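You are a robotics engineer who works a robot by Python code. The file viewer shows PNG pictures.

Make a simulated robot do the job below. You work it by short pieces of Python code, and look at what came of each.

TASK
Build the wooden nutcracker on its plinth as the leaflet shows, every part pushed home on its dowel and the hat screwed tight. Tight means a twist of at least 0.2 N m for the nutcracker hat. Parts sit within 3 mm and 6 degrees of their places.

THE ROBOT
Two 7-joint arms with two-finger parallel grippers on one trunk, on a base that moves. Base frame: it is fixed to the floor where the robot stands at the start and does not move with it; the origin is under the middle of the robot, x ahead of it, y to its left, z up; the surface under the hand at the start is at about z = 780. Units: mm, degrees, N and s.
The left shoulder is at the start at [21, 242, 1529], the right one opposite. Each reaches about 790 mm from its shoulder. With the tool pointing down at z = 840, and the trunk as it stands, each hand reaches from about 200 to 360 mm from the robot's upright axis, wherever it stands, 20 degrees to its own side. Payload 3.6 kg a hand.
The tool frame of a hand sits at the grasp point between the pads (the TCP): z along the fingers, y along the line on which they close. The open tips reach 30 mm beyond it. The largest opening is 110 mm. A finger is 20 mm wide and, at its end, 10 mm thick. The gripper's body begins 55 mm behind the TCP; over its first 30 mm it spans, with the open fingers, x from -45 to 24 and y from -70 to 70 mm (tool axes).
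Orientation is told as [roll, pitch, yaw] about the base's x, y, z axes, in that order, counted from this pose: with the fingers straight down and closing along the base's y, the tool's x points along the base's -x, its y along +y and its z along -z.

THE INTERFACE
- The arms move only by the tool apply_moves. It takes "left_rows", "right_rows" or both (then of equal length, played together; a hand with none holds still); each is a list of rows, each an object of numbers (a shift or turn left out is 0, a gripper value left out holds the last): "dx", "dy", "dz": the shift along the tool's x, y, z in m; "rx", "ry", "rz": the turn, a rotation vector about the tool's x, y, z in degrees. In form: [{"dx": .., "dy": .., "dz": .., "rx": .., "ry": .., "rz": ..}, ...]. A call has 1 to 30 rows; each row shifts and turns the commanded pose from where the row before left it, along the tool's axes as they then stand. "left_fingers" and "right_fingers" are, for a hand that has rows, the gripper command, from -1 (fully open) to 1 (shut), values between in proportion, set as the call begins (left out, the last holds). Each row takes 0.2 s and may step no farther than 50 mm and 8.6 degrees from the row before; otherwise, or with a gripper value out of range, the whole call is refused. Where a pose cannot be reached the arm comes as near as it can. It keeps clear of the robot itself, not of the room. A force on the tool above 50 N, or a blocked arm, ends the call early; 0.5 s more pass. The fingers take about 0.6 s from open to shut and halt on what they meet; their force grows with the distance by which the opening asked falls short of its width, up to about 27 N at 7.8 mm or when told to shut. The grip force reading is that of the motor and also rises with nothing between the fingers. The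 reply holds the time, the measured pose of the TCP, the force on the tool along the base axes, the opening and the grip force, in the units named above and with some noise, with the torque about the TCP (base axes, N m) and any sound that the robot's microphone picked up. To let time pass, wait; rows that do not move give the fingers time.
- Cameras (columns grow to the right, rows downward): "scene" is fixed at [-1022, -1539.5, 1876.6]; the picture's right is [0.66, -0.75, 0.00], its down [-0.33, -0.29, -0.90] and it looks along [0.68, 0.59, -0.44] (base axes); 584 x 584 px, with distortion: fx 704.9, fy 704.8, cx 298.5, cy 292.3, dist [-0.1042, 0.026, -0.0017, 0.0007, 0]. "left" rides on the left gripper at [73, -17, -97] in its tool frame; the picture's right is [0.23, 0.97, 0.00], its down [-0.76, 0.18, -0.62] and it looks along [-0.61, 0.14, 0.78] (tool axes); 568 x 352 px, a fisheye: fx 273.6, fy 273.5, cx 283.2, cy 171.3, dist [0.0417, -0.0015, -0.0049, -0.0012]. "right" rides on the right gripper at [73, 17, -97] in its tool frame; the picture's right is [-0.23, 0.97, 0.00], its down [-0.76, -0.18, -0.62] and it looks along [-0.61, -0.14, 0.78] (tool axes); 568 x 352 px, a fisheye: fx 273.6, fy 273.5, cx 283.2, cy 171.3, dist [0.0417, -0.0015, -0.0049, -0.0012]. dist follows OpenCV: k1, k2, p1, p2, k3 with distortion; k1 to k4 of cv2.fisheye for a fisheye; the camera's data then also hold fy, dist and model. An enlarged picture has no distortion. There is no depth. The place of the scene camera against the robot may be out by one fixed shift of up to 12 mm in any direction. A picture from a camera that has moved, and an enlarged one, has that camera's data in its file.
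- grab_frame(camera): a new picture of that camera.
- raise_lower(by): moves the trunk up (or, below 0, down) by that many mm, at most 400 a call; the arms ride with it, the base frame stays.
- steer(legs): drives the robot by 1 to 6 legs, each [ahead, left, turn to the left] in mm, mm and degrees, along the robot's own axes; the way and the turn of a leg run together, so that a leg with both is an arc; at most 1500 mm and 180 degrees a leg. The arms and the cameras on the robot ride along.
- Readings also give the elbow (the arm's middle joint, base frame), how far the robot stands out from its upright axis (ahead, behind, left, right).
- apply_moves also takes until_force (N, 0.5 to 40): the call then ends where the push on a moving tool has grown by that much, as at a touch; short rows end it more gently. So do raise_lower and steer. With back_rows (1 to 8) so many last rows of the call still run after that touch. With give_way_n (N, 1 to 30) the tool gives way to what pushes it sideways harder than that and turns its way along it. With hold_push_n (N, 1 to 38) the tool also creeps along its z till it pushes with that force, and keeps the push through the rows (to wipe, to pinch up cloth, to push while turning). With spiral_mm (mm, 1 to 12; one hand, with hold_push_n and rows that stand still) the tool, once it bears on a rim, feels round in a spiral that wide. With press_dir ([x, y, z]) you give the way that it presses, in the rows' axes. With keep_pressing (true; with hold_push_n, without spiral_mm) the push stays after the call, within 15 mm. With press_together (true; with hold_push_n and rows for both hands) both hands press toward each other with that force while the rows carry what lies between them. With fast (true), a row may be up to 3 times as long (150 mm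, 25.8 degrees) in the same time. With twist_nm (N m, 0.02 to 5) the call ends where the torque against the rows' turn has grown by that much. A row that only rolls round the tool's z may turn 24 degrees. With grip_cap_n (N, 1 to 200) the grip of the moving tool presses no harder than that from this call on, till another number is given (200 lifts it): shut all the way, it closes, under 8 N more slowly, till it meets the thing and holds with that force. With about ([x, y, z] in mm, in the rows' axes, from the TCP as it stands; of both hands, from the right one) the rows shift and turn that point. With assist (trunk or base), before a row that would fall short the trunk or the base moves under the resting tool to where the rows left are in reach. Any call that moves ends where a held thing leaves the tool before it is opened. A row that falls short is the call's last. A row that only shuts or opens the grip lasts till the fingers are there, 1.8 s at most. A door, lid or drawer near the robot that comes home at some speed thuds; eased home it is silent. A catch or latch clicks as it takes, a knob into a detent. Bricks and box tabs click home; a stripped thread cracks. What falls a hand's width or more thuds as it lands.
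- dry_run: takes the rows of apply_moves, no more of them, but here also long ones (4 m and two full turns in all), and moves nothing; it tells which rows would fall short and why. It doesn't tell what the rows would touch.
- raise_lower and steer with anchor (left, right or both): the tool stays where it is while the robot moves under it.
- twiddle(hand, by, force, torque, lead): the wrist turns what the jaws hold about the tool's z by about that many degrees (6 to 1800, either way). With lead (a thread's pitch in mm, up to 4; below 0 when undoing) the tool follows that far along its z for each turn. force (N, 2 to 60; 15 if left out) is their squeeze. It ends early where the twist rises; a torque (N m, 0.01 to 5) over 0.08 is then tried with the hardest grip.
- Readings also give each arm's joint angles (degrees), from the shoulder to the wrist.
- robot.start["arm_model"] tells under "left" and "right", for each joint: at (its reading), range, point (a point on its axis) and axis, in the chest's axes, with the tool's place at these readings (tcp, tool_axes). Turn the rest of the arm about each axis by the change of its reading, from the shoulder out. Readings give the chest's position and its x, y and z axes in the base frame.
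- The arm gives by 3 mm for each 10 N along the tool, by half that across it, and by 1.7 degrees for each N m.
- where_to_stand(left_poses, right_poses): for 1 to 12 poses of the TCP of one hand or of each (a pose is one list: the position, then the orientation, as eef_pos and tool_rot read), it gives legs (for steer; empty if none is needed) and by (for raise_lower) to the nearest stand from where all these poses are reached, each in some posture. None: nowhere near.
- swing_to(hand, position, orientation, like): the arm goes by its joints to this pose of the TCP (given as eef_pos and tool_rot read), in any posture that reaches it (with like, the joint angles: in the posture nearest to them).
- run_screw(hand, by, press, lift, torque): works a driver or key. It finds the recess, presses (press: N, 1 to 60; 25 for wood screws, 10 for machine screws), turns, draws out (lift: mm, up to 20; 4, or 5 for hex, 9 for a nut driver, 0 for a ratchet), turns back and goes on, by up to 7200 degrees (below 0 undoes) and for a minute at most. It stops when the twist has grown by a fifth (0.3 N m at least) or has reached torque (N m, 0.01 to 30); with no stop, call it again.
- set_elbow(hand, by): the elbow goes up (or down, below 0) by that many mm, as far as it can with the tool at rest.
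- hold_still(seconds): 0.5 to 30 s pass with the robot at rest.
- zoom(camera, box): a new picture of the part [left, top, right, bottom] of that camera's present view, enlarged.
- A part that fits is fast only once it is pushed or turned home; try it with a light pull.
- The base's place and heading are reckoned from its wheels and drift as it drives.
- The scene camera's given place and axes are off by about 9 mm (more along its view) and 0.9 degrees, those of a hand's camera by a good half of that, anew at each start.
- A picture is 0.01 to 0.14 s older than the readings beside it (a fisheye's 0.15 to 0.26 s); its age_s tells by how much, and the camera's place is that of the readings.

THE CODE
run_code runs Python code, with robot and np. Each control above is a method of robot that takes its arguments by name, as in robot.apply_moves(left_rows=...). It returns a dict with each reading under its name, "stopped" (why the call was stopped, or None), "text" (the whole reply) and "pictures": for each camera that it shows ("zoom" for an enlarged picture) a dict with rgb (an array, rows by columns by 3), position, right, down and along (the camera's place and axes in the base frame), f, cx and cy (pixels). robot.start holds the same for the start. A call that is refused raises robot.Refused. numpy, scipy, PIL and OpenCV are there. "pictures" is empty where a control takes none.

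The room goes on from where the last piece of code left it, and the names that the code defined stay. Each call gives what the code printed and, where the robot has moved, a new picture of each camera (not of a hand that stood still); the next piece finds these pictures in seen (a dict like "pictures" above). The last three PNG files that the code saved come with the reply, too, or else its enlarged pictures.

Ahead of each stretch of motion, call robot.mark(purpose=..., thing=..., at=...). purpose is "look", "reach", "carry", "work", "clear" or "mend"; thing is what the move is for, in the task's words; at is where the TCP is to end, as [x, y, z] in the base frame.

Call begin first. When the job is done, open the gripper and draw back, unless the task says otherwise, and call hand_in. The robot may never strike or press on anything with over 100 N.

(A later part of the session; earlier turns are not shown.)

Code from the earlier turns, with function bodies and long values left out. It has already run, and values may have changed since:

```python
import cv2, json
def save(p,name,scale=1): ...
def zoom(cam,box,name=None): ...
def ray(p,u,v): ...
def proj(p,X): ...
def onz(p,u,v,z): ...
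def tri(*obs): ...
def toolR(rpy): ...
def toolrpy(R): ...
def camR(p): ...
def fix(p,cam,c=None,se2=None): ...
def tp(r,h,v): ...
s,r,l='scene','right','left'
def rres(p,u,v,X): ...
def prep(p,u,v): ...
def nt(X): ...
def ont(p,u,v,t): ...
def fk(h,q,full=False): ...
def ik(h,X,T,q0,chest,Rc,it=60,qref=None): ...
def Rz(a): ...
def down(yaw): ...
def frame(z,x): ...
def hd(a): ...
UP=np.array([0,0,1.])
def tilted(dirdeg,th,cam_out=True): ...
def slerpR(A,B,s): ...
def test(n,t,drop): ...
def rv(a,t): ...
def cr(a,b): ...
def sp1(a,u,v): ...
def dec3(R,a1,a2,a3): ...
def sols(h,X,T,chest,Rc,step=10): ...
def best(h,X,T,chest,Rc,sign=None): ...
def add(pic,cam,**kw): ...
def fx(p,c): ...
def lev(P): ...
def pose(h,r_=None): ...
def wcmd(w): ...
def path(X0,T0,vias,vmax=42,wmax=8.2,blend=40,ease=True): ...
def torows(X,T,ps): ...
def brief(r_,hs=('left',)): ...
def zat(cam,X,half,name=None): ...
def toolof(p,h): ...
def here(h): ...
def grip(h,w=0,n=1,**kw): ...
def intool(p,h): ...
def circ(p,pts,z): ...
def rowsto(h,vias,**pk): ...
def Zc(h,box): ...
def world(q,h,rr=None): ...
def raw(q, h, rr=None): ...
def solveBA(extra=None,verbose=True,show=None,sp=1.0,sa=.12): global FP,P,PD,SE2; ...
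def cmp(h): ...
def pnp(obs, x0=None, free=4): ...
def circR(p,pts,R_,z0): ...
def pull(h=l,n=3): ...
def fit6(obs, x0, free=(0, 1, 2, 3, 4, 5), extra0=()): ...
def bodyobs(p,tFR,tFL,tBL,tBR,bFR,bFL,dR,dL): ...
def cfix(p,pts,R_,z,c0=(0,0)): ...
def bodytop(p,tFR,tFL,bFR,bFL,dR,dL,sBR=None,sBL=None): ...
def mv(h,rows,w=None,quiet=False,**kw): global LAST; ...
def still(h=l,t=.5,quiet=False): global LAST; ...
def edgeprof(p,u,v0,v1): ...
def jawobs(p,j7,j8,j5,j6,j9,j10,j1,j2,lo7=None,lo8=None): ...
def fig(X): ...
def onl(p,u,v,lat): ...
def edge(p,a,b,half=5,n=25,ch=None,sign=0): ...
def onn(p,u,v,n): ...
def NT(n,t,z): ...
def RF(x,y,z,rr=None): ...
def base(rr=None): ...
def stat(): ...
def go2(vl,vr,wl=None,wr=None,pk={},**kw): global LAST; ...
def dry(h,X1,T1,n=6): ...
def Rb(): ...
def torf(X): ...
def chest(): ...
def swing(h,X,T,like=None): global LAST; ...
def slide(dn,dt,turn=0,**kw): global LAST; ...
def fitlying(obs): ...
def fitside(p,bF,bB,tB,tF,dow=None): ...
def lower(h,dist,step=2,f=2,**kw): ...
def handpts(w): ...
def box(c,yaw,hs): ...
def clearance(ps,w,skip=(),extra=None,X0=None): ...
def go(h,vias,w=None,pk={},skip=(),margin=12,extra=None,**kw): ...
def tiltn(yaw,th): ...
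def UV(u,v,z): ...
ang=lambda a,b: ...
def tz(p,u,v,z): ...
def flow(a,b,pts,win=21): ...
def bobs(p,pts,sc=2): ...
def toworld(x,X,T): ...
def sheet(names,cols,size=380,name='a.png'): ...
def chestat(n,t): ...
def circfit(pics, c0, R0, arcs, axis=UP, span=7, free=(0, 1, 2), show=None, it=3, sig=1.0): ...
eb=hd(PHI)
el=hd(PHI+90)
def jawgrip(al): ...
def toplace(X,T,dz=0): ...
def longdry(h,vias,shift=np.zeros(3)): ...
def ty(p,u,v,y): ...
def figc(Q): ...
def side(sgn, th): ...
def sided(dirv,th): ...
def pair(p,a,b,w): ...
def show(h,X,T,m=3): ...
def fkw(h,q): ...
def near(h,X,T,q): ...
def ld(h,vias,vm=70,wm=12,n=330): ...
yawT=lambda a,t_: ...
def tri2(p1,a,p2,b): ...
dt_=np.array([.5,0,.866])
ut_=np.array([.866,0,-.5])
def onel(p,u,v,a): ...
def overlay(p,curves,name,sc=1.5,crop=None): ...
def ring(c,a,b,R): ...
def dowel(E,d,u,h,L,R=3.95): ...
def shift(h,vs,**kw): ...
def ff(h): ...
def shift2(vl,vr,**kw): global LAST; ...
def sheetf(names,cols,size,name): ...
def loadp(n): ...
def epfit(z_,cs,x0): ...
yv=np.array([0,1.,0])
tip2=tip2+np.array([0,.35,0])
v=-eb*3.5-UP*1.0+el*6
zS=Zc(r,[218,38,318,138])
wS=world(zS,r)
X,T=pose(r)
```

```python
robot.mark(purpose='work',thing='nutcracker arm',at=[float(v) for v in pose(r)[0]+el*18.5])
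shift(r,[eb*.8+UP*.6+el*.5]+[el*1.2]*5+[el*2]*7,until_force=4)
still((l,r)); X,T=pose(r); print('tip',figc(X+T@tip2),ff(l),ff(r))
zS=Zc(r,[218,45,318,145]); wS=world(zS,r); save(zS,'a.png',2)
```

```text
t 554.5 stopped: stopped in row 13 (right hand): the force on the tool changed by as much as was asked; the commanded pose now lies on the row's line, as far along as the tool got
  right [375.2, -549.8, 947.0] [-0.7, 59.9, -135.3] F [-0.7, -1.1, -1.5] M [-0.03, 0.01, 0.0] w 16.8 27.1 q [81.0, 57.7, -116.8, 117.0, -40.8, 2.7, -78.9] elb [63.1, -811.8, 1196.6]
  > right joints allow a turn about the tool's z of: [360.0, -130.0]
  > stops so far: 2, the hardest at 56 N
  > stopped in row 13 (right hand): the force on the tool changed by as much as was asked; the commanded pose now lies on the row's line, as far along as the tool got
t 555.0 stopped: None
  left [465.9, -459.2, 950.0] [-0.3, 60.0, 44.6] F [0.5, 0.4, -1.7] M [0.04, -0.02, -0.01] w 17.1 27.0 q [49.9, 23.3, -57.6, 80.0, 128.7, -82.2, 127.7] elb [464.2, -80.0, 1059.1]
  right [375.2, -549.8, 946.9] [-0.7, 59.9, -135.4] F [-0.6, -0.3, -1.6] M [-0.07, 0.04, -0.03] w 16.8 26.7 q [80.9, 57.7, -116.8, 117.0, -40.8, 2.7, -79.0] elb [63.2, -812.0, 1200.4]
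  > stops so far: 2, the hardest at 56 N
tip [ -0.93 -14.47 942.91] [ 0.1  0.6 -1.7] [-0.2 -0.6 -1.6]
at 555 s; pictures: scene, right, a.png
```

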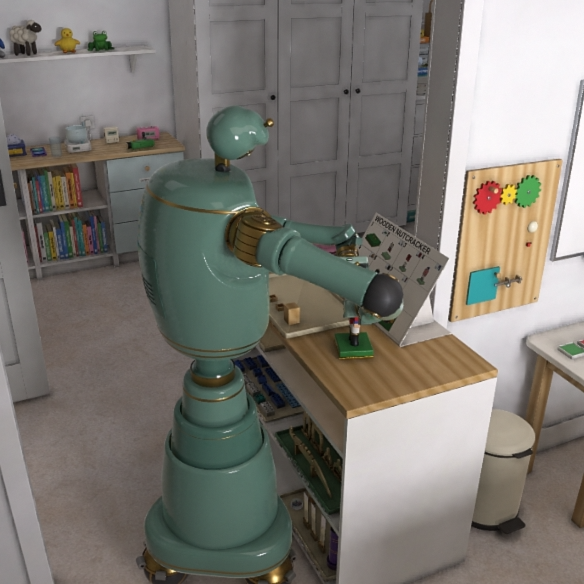

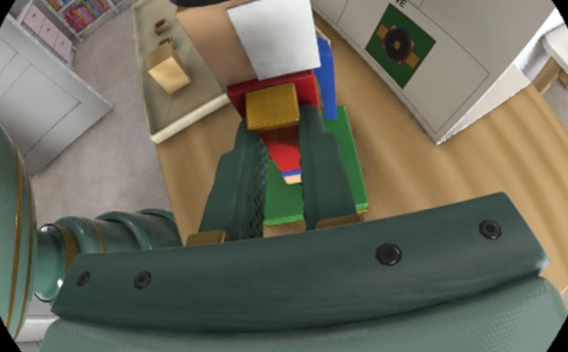

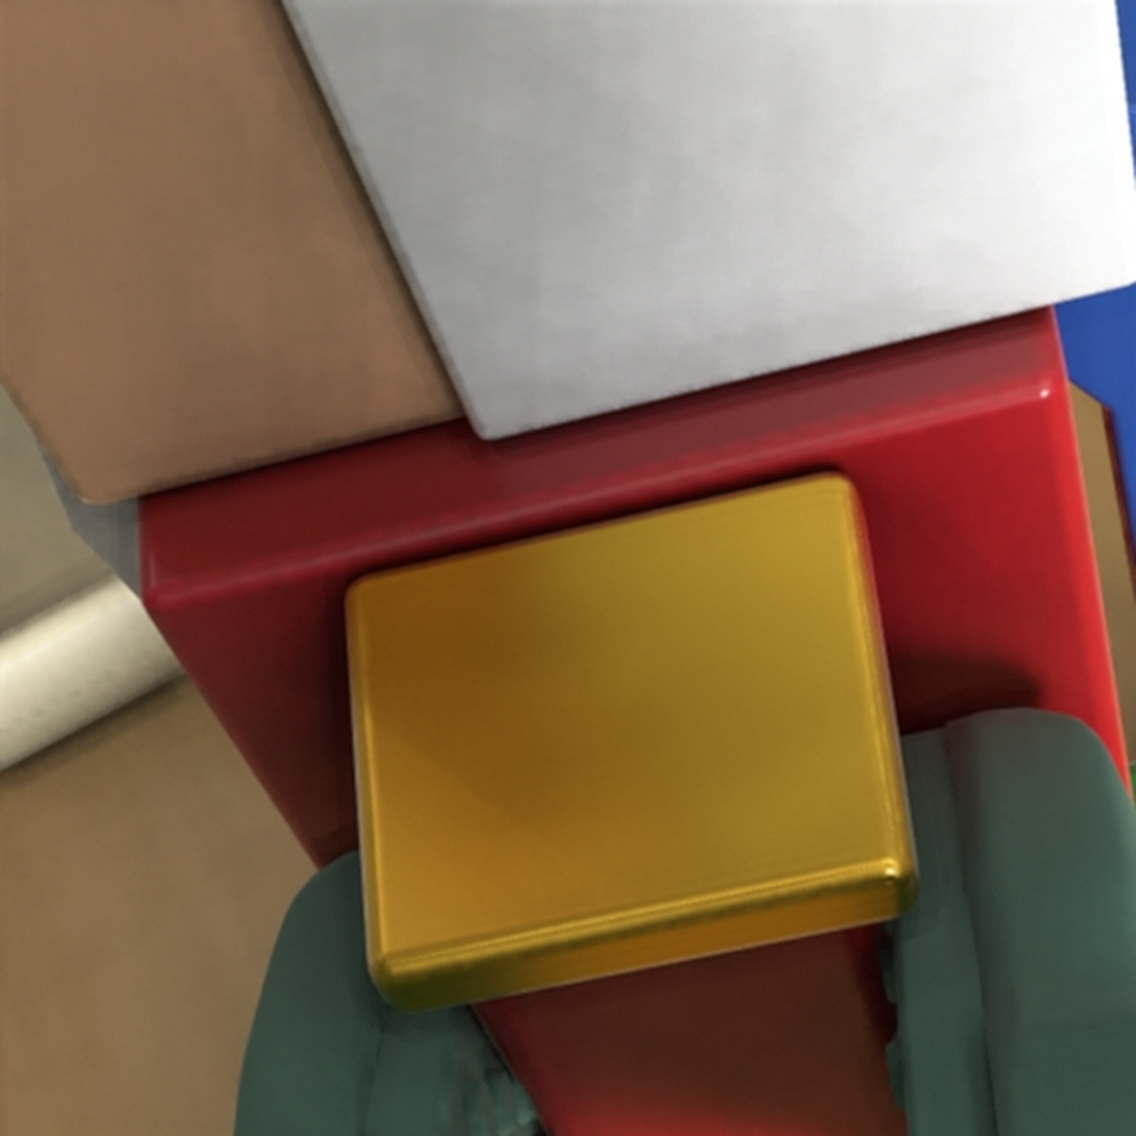

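```python
shift2([-el*1.0]*8+[el*0]*4,[el*1.0]*8+[el*0]*4)
zS=Zc(r,[218,45,318,145]); wS=world(zS,r); save(zS,'a.png',1.5)
zS=Zc(l,[245,60,345,160]); save(zS,'b.png',1.5)
```

```text
t 557.5 stopped: None
  left [466.5, -459.9, 949.8] [-0.2, 59.1, 44.7] F [10.7, 13.6, -0.3] M [0.14, -0.11, -0.08] w 17.1 26.6 q [50.3, 23.1, -57.9, 80.0, 128.1, -82.1, 128.3] elb [460.4, -81.1, 1058.3]
  right [376.7, -549.6, 947.1] [-0.9, 59.4, -135.9] F [-13.2, -13.2, -0.5] M [-0.11, 0.18, -0.06] w 16.8 27.5 q [82.2, 57.1, -118.3, 117.0, -40.3, 1.8, -78.1] elb [68.7, -811.8, 1203.4]
  > left joints allow a turn about the tool's z of: [320.0, -70.0]
  > right joints allow a turn about the tool's z of: [360.0, -130.0]
  > stops so far: 2, the hardest at 56 N
F [-2.  17.2 -0.3] [ -0.  -18.7  -0.5]
at 558 s; pictures: scene, a.png, b.png
```

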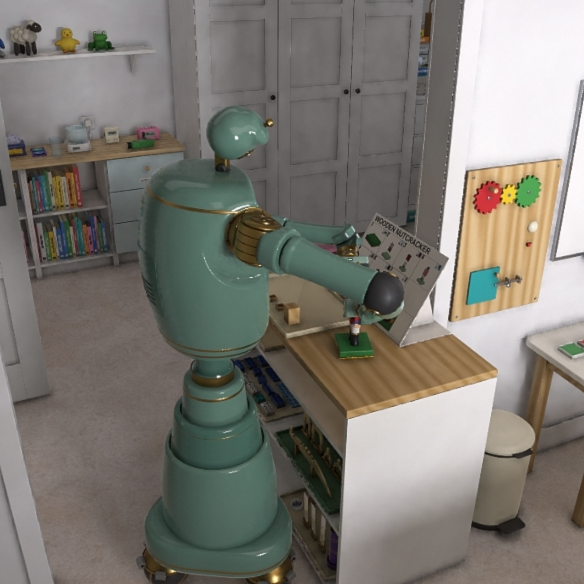

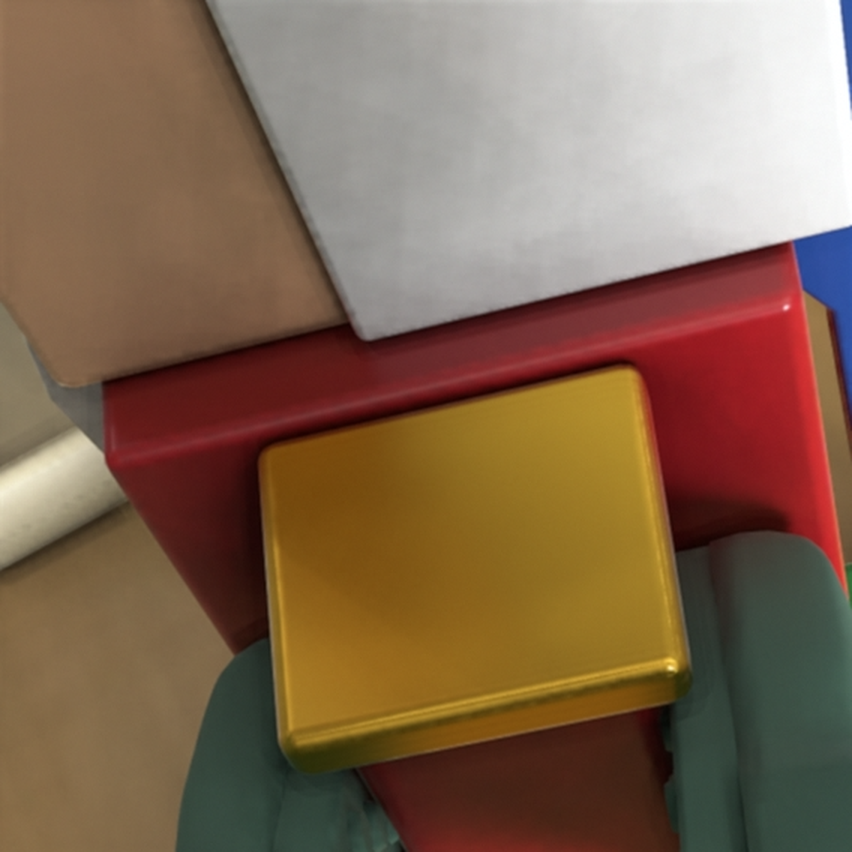

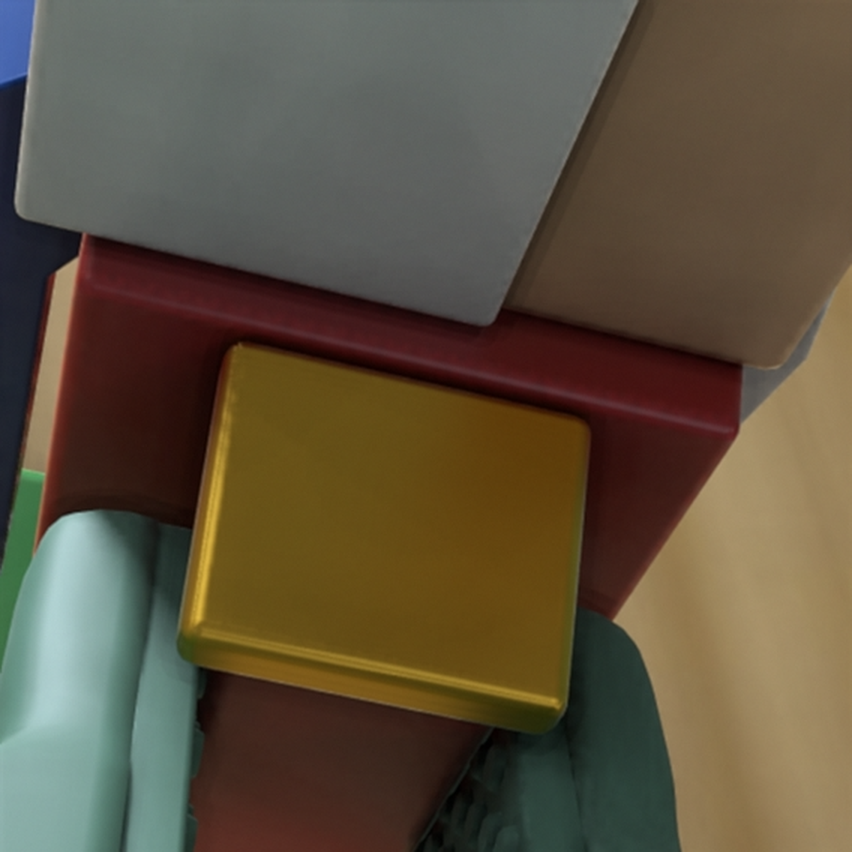

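```python
shift2([-el*1.0]*5+[el*0]*4,[el*1.0]*5+[el*0]*4)
zS=Zc(r,[218,45,318,145]); wS=world(zS,r); save(zS,'a.png',1.5)
zS=Zc(l,[245,60,345,160]); save(zS,'b.png',1.5)
```

```text
t 559.4 stopped: None
  left [464.0, -462.1, 949.1] [-0.3, 59.4, 44.8] F [17.9, 17.4, -0.1] M [0.07, -0.09, -0.02] w 17.1 27.3 q [50.0, 23.1, -57.9, 80.3, 127.7, -81.6, 128.3] elb [463.8, -80.5, 1057.6]
  right [377.4, -547.0, 948.4] [-0.6, 59.3, -135.6] F [-20.5, -22.4, 1.6] M [-0.24, 0.15, 0.03] w 16.8 27.1 q [83.3, 56.3, -119.4, 117.1, -39.9, 1.0, -77.6] elb [73.0, -813.8, 1204.2]
  > left joints allow a turn about the tool's z of: [320.0, -70.0]
  > right joints allow a turn about the tool's z of: [360.0, -220.0]
  > stops so far: 2, the hardest at 56 N
F [ 0.4 25.  -0.1] [  1.3 -30.3   1.6]
at 559 s; pictures: scene, a.png, b.png
```

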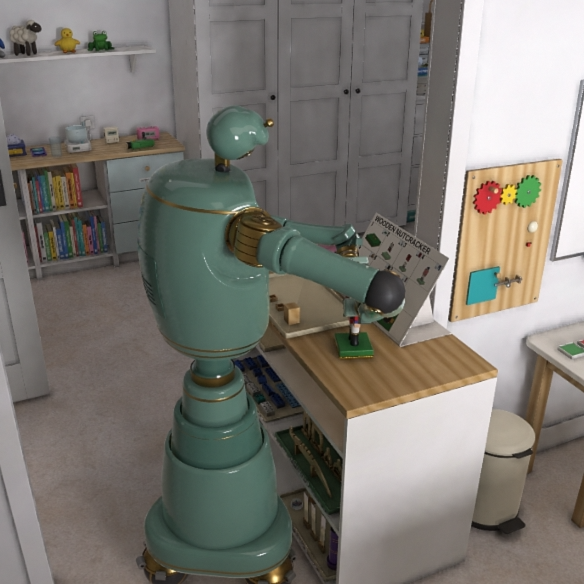

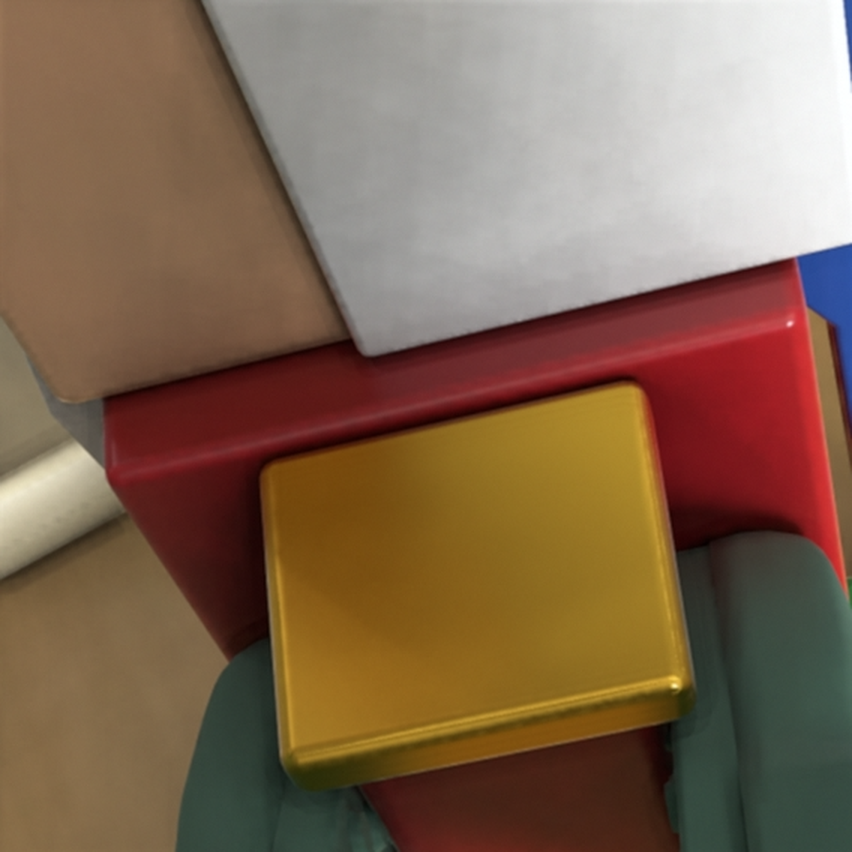

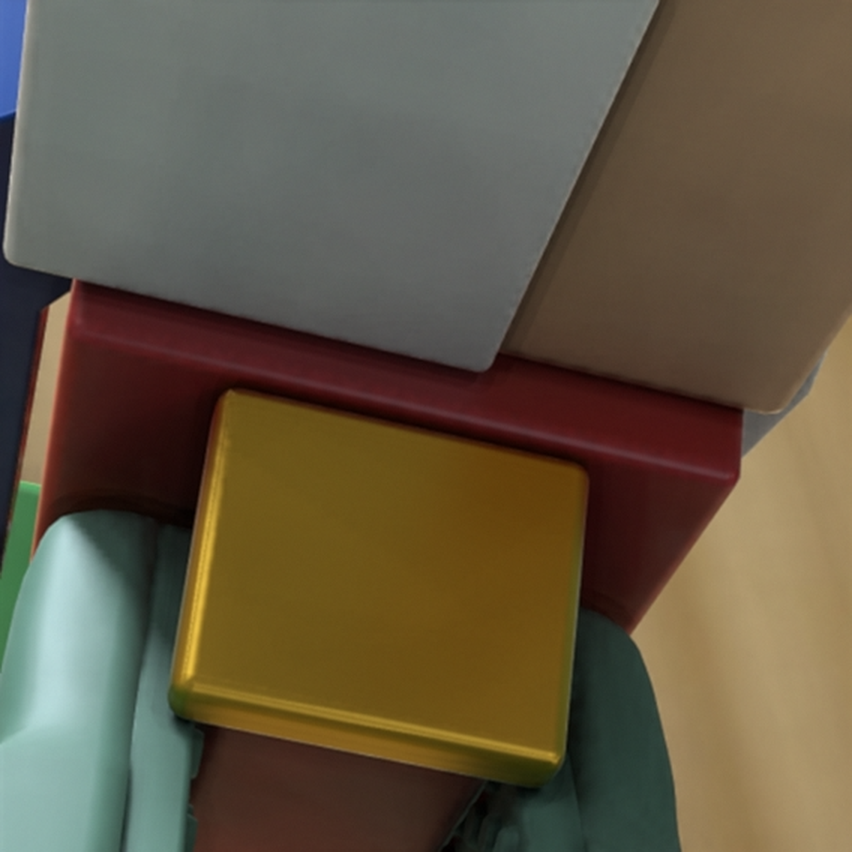

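```python
shift2([el*2.0]*4+[el*1.0]+[el*0]*3,[-el*2.2]*4+[-el*1.7]+[el*0]*3)
zt=zoom('right',[355,0,450,95]); save(zt,'a.png',2)
zj=Zc(r,[290,10,380,130]); save(zj,'b.png',1.5); wj=world(zj,r)
zj2=Zc(l,[215,30,295,140]); save(zj2,'c.png',1.5); wj2=world(zj2,l)
```

```text
t 561.1 stopped: None
  left [463.3, -461.2, 948.0] [-0.3, 59.6, 44.7] F [2.1, 2.0, -1.4] M [0.14, -0.17, 0.02] w 17.1 27.0 q [50.0, 23.0, -58.0, 80.2, 128.0, -81.6, 128.0] elb [461.6, -81.0, 1060.2]
  right [376.5, -547.1, 948.6] [-0.5, 59.6, -135.4] F [-2.5, -1.4, -1.3] M [-0.16, 0.13, -0.03] w 16.8 26.5 q [81.7, 57.1, -117.7, 117.0, -40.6, 2.0, -78.3] elb [69.2, -812.2, 1200.0]
  > left joints allow a turn about the tool's z of: [320.0, -70.0]
  > right joints allow a turn about the tool's z of: [360.0, -130.0]
  > stops so far: 2, the hardest at 56 N
F [ 0.1  2.9 -1.4] [-0.8 -2.8 -1.3]
at 561 s; pictures: scene, a.png, b.png, c.png
```

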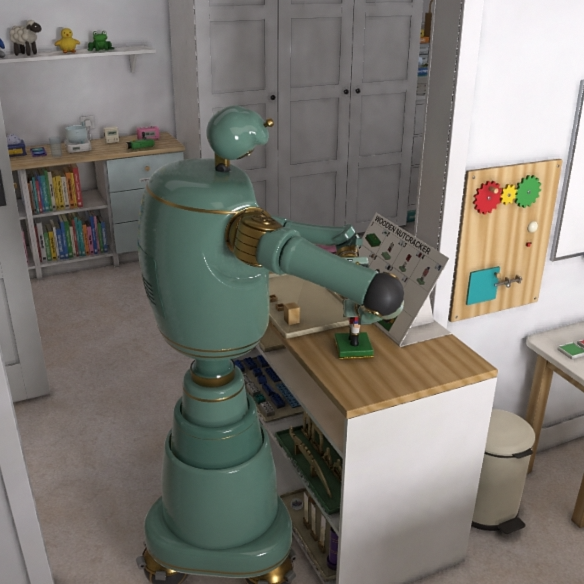

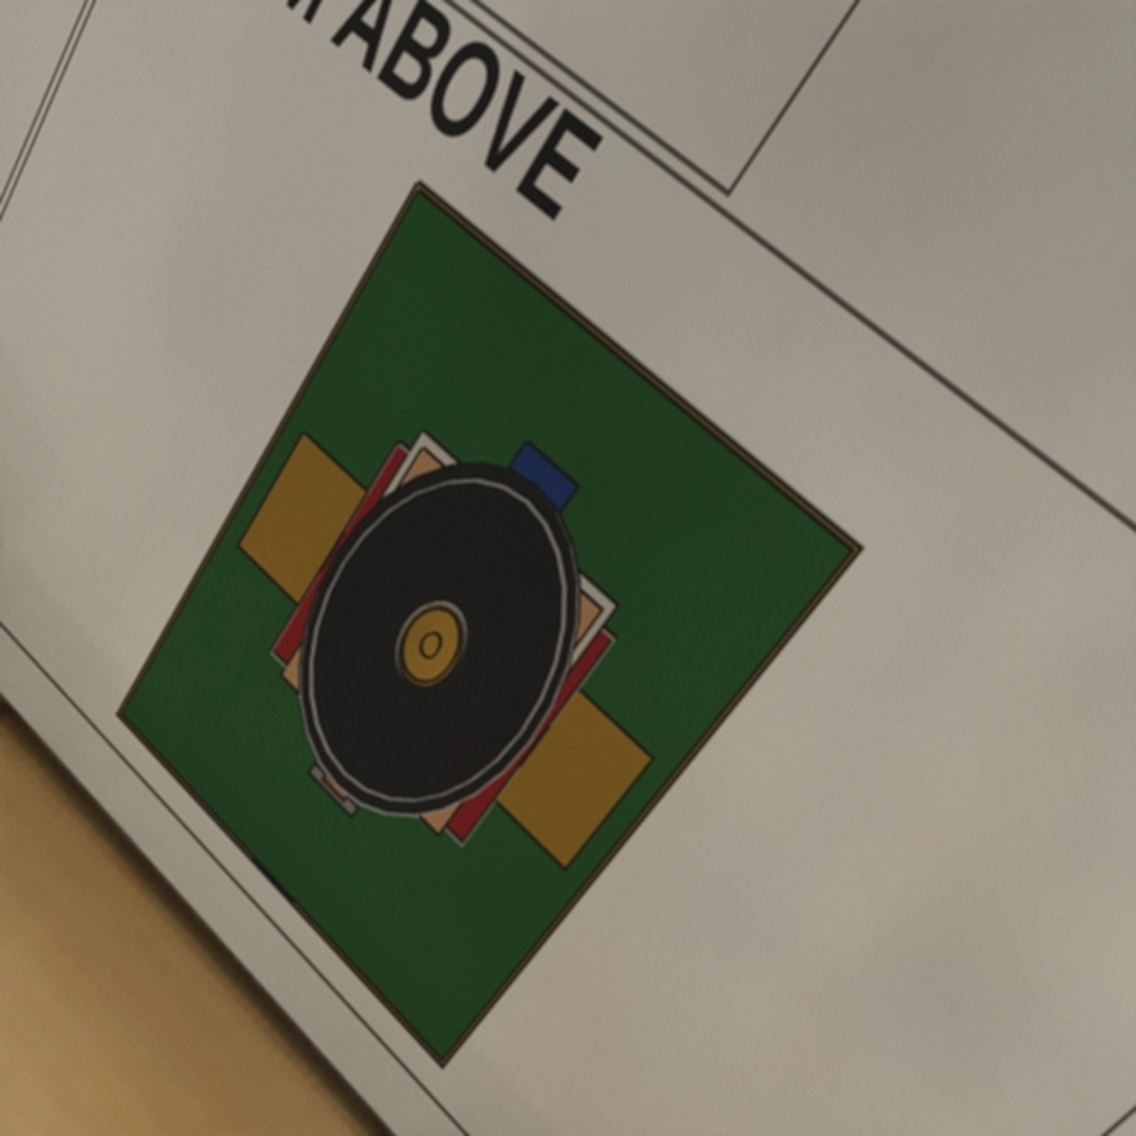

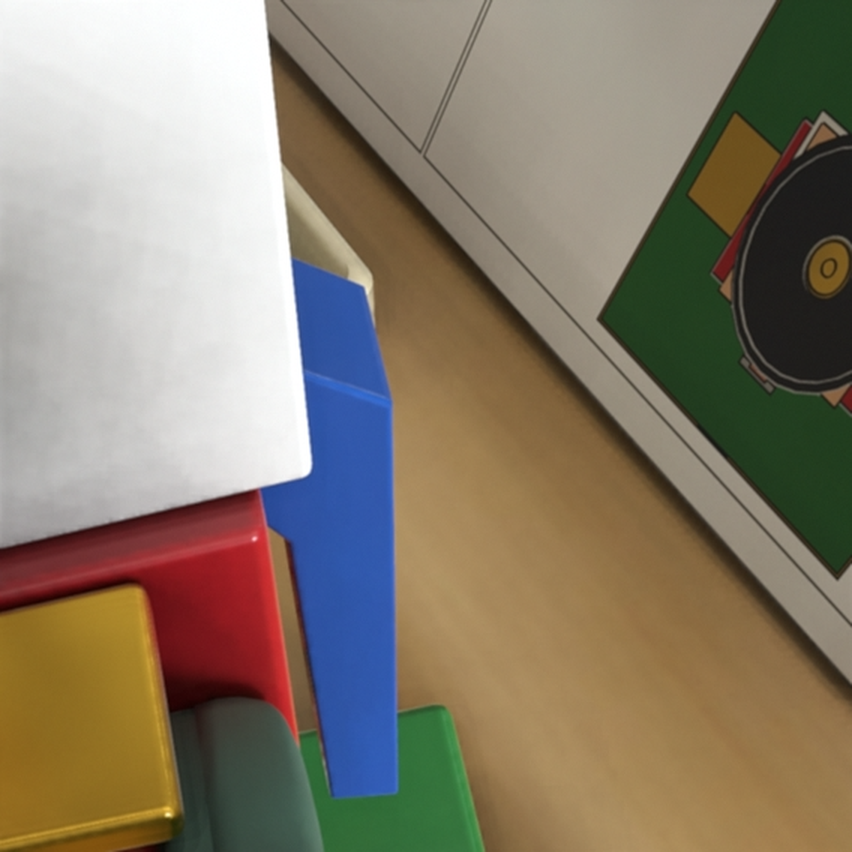

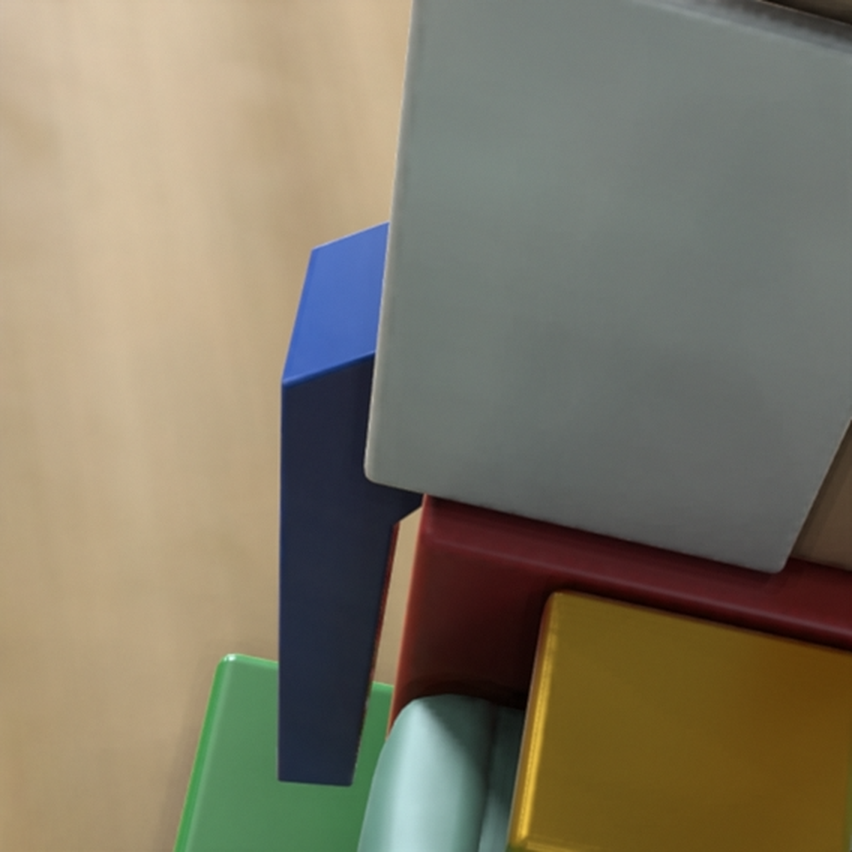

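```python
src=np.float32([(417,181),(864,547),(442,1068),(117,714)]); dst=np.float32([(-55,50.7),(55,50.7),(55,-50.7),(-55,-50.7)])
H_=cv2.getPerspectiveTransform(src,dst)
for nm,pts in (('body',[(400,441),(616,637),(462,845),(271,654)]),('blue',[(526,441),(579,486)]),('beard',[(309,771),(354,814)]),('ep',[(304,432),(239,545),(653,758),(566,870)]),('hair',[(423,431),(619,604)]),('knob',[(431,644)])):
    print(nm,cv2.perspectiveTransform(np.float32([pts]),H_)[0].round(1).tolist())
# real jaw against the body's back edge
for w_,sg,cor,pts in ((wj,-1,(270,533),((391,404),(398,792),(331,797),(287,540))),(wj2,1,(421,527),((282,384),(279,780),(351,786),(396,523)))):
    o,d=ray(w_,cor[0]/1.5,cor[1]/1.5); C_=o+d*(956.3-o[2])/d[2]; c=figc(C_); print('corner',c)
    for u,v in pts: print('   ',figc(onel(w_,u/1.5,v/1.5,c[1]-sg*(29.65-6.8)))-[c[0]-19.8,0,0])
```

```text
body [[-29.299999237060547, 20.299999237060547], [29.899999618530273, 20.299999237060547], [29.899999618530273, -20.200000762939453], [-29.100000381469727, -20.600000381469727]]
blue [[-6.699999809265137, 32.70000076293945], [7.099999904632568, 32.79999923706055]]
beard [[-6.800000190734863, -30.600000381469727], [7.099999904632568, -30.100000381469727]]
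ep [[-49.099998474121094, 11.0], [-49.20000076293945, -10.699999809265137], [49.29999923706055, 10.899999618530273], [49.5, -10.899999618530273]]
hair [[-26.100000381469727, 23.799999237060547], [26.600000381469727, 24.100000381469727]]
knob [[0.20000000298023224, 0.10000000149011612]]
corner [ 18.35 -27.86 956.3 ]
    [ 32.48  -5.01 941.4 ]
    [ 32.01  -5.01 878.9 ]
    [ 24.02  -5.01 880.94]
    [ 22.49  -5.01 927.65]
corner [ 18.71  27.17 956.3 ]
    [ 32.51   4.32 939.25]
    [ 31.4    4.32 877.31]
    [ 23.75   4.32 879.09]
    [ 22.61   4.32 925.38]
at 561 s; pictures: none, as the robot has not moved
```

```python
print(figc(pose(l)[0]),figc(pose(r)[0]))
robot.mark(purpose='clear',thing='nutcracker arm',at=[float(v) for v in pose(l)[0]])
shift2([el*.7,el*0,el*0],[-el*.7,el*0,el*0])
shift2([el*0],[el*0],left_fingers=wcmd(50),right_fingers=wcmd(50))
still((l,r),quiet=True)
za=Zc(l,[215,50,385,220]); save(za,'a.png',1.5); wa=world(za,l)
zb=Zc(r,[185,40,355,210]); save(zb,'b.png',1.5); wb=world(zb,r)
```

```text
[ -1.08  60.41 948.  ] [ -1.93 -61.71 948.6 ]
t 561.8 stopped: None
  left [463.8, -461.4, 948.1] [-0.2, 59.8, 44.6] F [0.6, 1.2, -1.5] M [0.09, -0.12, -0.06] w 17.1 27.3 q [50.0, 22.9, -58.0, 79.8, 128.4, -81.9, 127.8] elb [463.0, -80.0, 1058.1]
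  right [376.3, -547.2, 948.7] [-0.6, 59.7, -135.3] F [-0.1, -0.5, -0.9] M [-0.1, 0.07, -0.01] w 16.8 26.7 q [81.3, 57.2, -117.3, 117.0, -40.8, 2.1, -78.4] elb [65.0, -811.8, 1199.4]
  > left joints allow a turn about the tool's z of: [320.0, -70.0]
  > right joints allow a turn about the tool's z of: [360.0, -130.0]
  > stops so far: 2, the hardest at 56 N
F [-0.4  1.3 -1.5] [ 0.3 -0.4 -0.9]
t 562.7 stopped: None
  left [464.5, -461.2, 948.5] [-0.2, 59.8, 44.6] F [1.2, 1.3, -0.2] M [0.01, 0.0, 0.01] w 49.8 0.0 q [50.1, 22.9, -58.0, 79.9, 128.4, -81.9, 127.9] elb [464.0, -81.7, 1057.6]
  right [376.6, -545.8, 947.4] [-0.5, 60.4, -135.3] F [-0.3, -0.4, 0.1] M [0.0, -0.01, 0.02] w 49.7 0.0 q [79.9, 57.6, -115.9, 117.0, -41.0, 2.4, -78.9] elb [61.9, -813.7, 1196.4]
  > left joints allow a turn about the tool's z of: [320.0, -70.0]
  > right joints allow a turn about the tool's z of: [360.0, -130.0]
  > stops so far: 2, the hardest at 56 N
F [-0.1  1.8 -0.2] [ 0.1 -0.5  0.1]
at 563 s; pictures: scene, right, left, a.png, b.png
```

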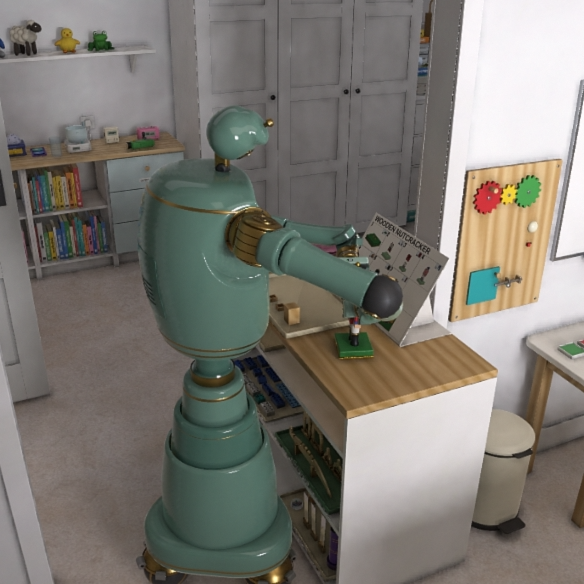

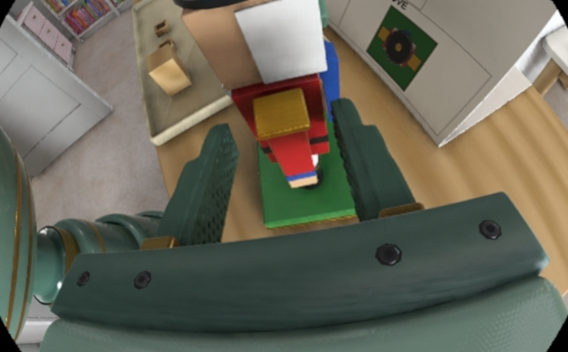

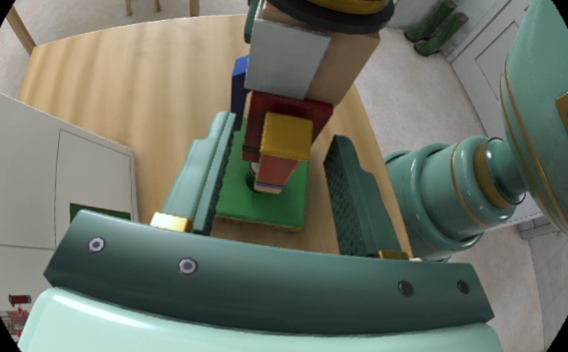

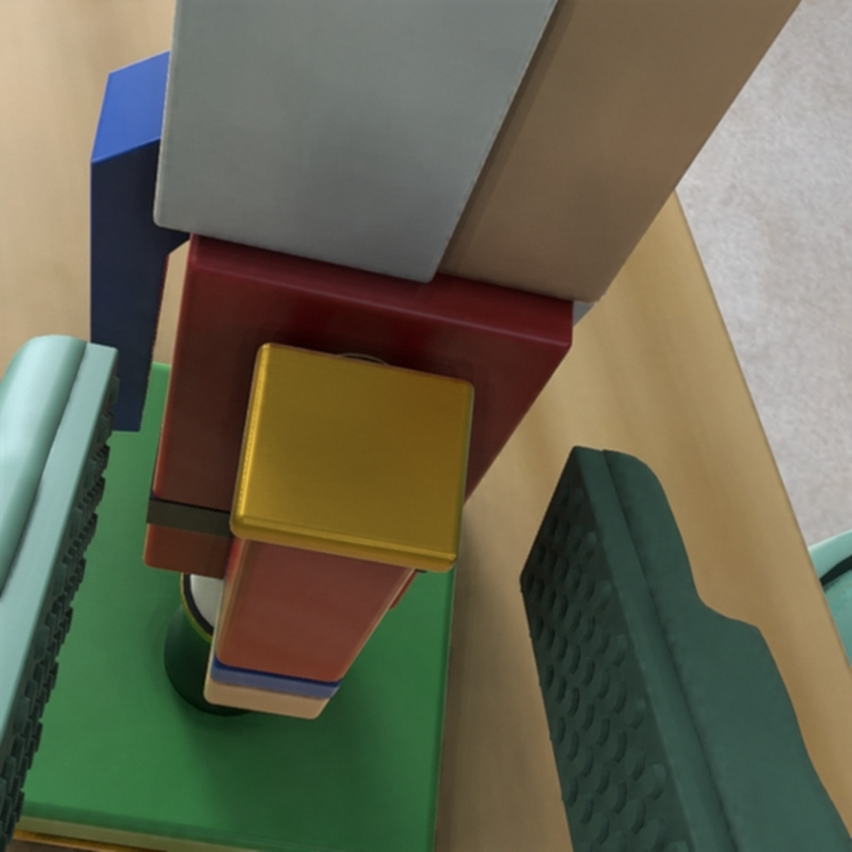

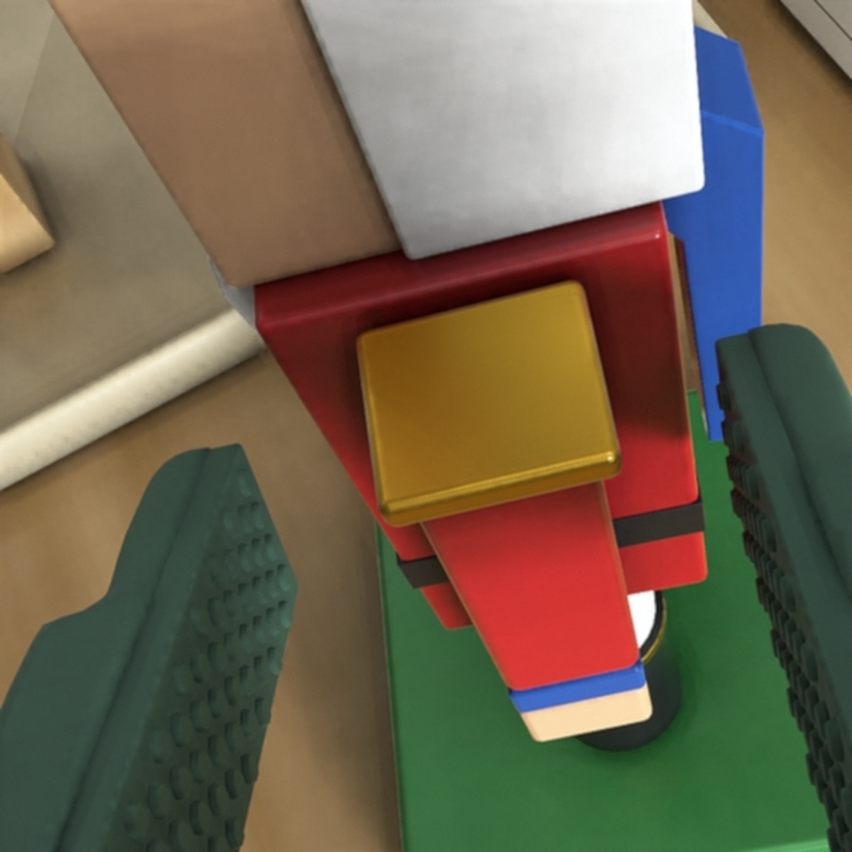

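```python
sheetf(['116_zoom.png','122_zoom.png','128_zoom.png','626_zoom.png'],2,568,'a.png'); sheetf(['085_zoom.png','090_zoom.png','097_zoom.png','072_zoom.png'],2,568,'b.png'); sheetf(['086_zoom.png','092_zoom.png','118_zoom.png','124_zoom.png'],2,568,'c.png')
```

```text
at 563 s; pictures: a.png, b.png, c.png
```

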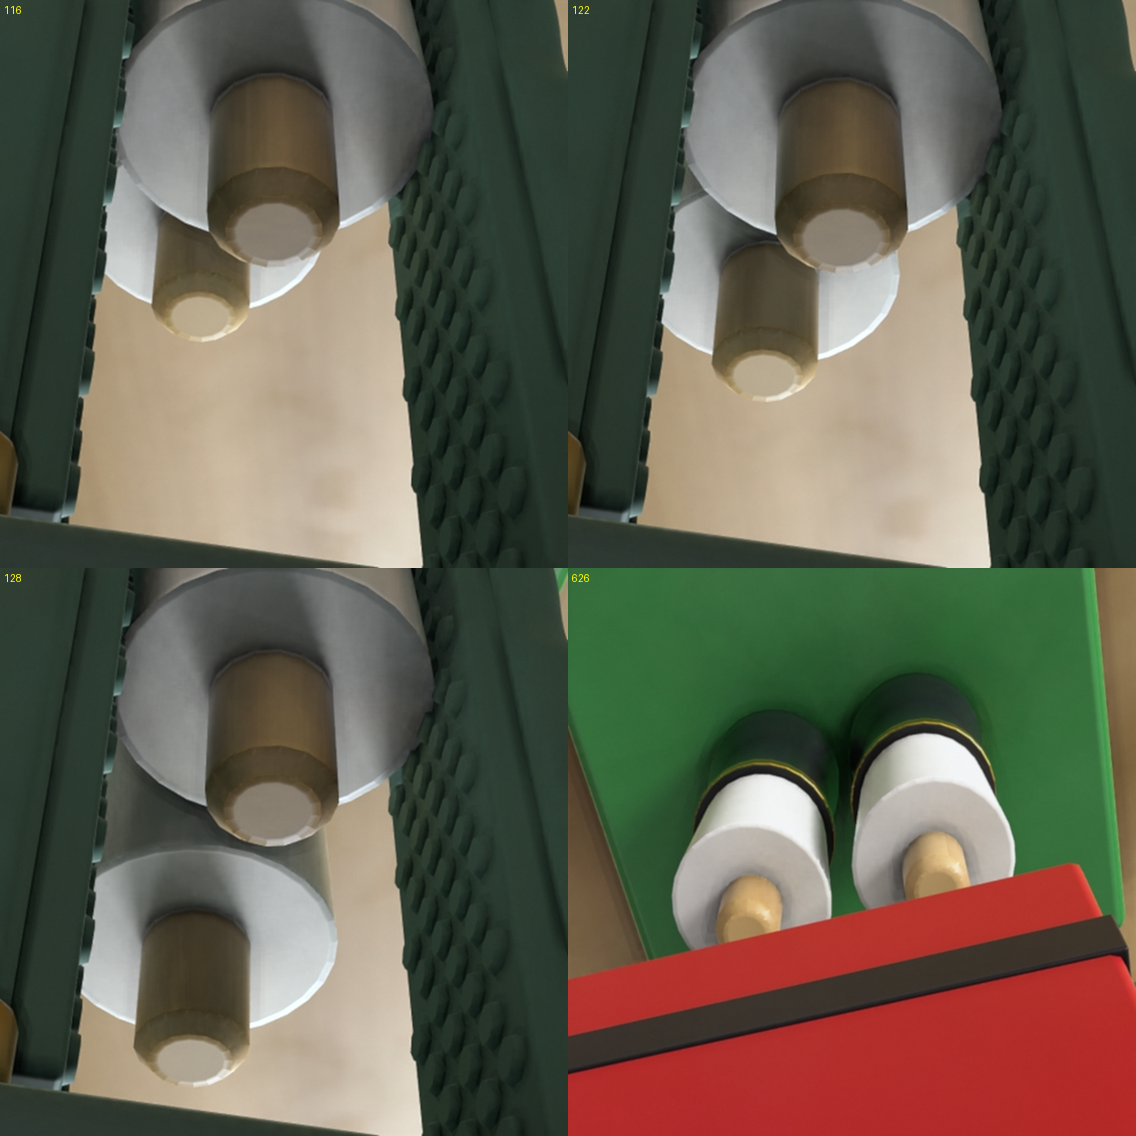

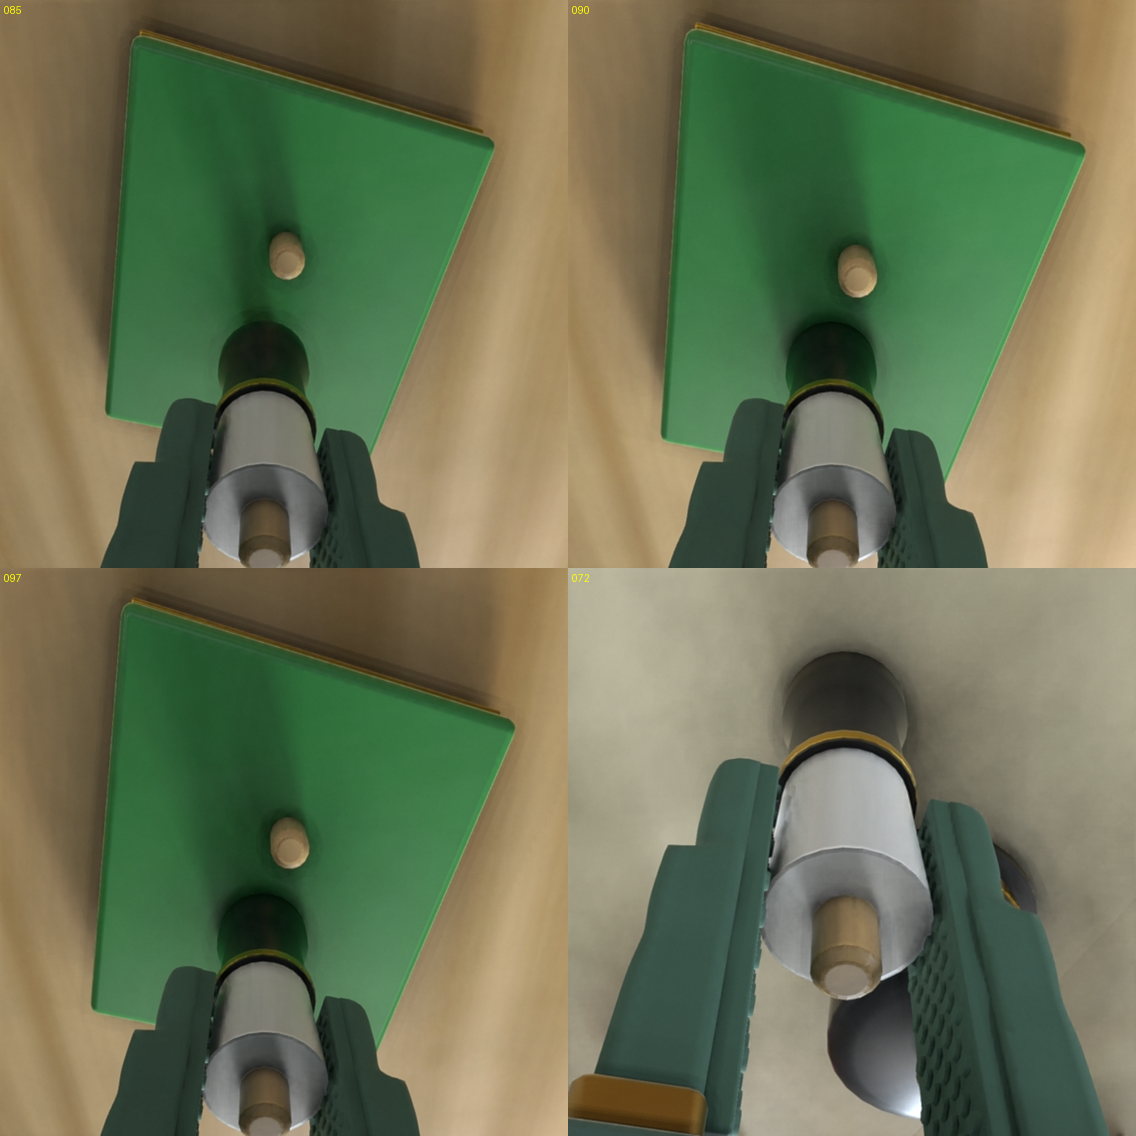

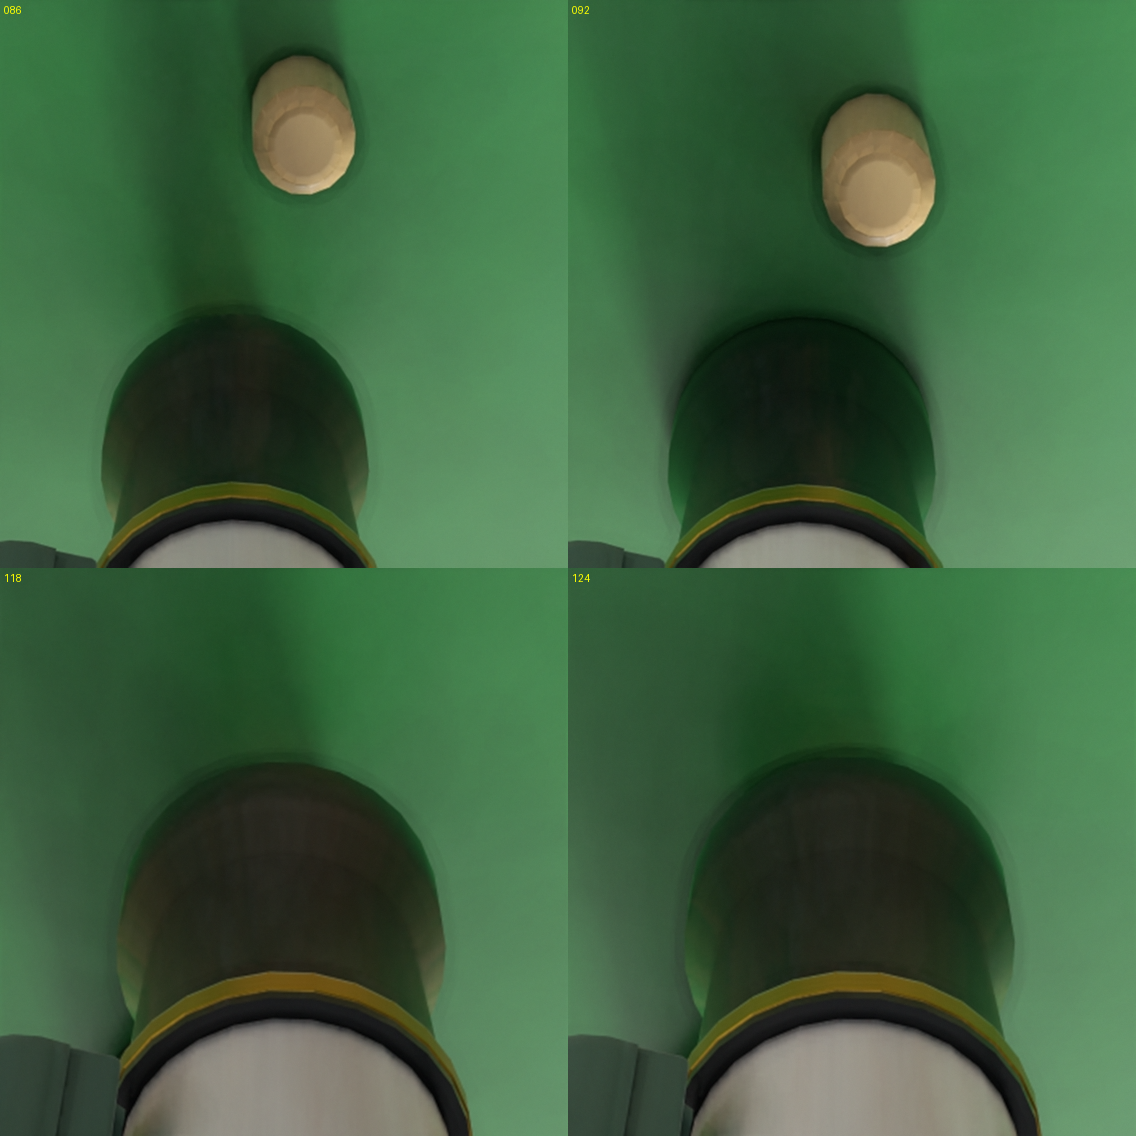

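```python
def bodyedge(w_,a_,b_,sc,sg):
    aa=min(np.arange(20,40,.05),key=lambda a:abs(np.linalg.norm(onel(w_,a_[0]/sc,a_[1]/sc,sg*a)-onel(w_,b_[0]/sc,b_[1]/sc,sg*a))-39.6))
    A_,B_=onel(w_,a_[0]/sc,a_[1]/sc,sg*aa),onel(w_,b_[0]/sc,b_[1]/sc,sg*aa); return (A_+B_)/2,A_[2]-B_[2]
Bl,e1=bodyedge(wa,(187,266),(573,342),1.5,1); Br,e2=bodyedge(wb,(255,323),(667,229),1.5,-1)
for h,B_,e in ((l,Bl,e1),(r,Br,e2)):
    X,T=pose(h); print(h,figc(B_),e,'tcp',figc(X),'corner',figc(X+T@[10,0,30]),'y',T[:,1]@(B_-X))
```

```text
left [ -0.2   27.8  955.34] -1.1701407222220723 tcp [ -0.23  61.26 948.4 ] corner [ -0.39  30.3  941.95] y -0.23188834290119373
right [ -0.7  -28.15 956.71] 0.2451913143620459 tcp [ -2.99 -60.65 947.3 ] corner [ -3.03 -29.62 941.18] y 2.262603167754905
at 563 s; pictures: none, as the robot has not moved
```

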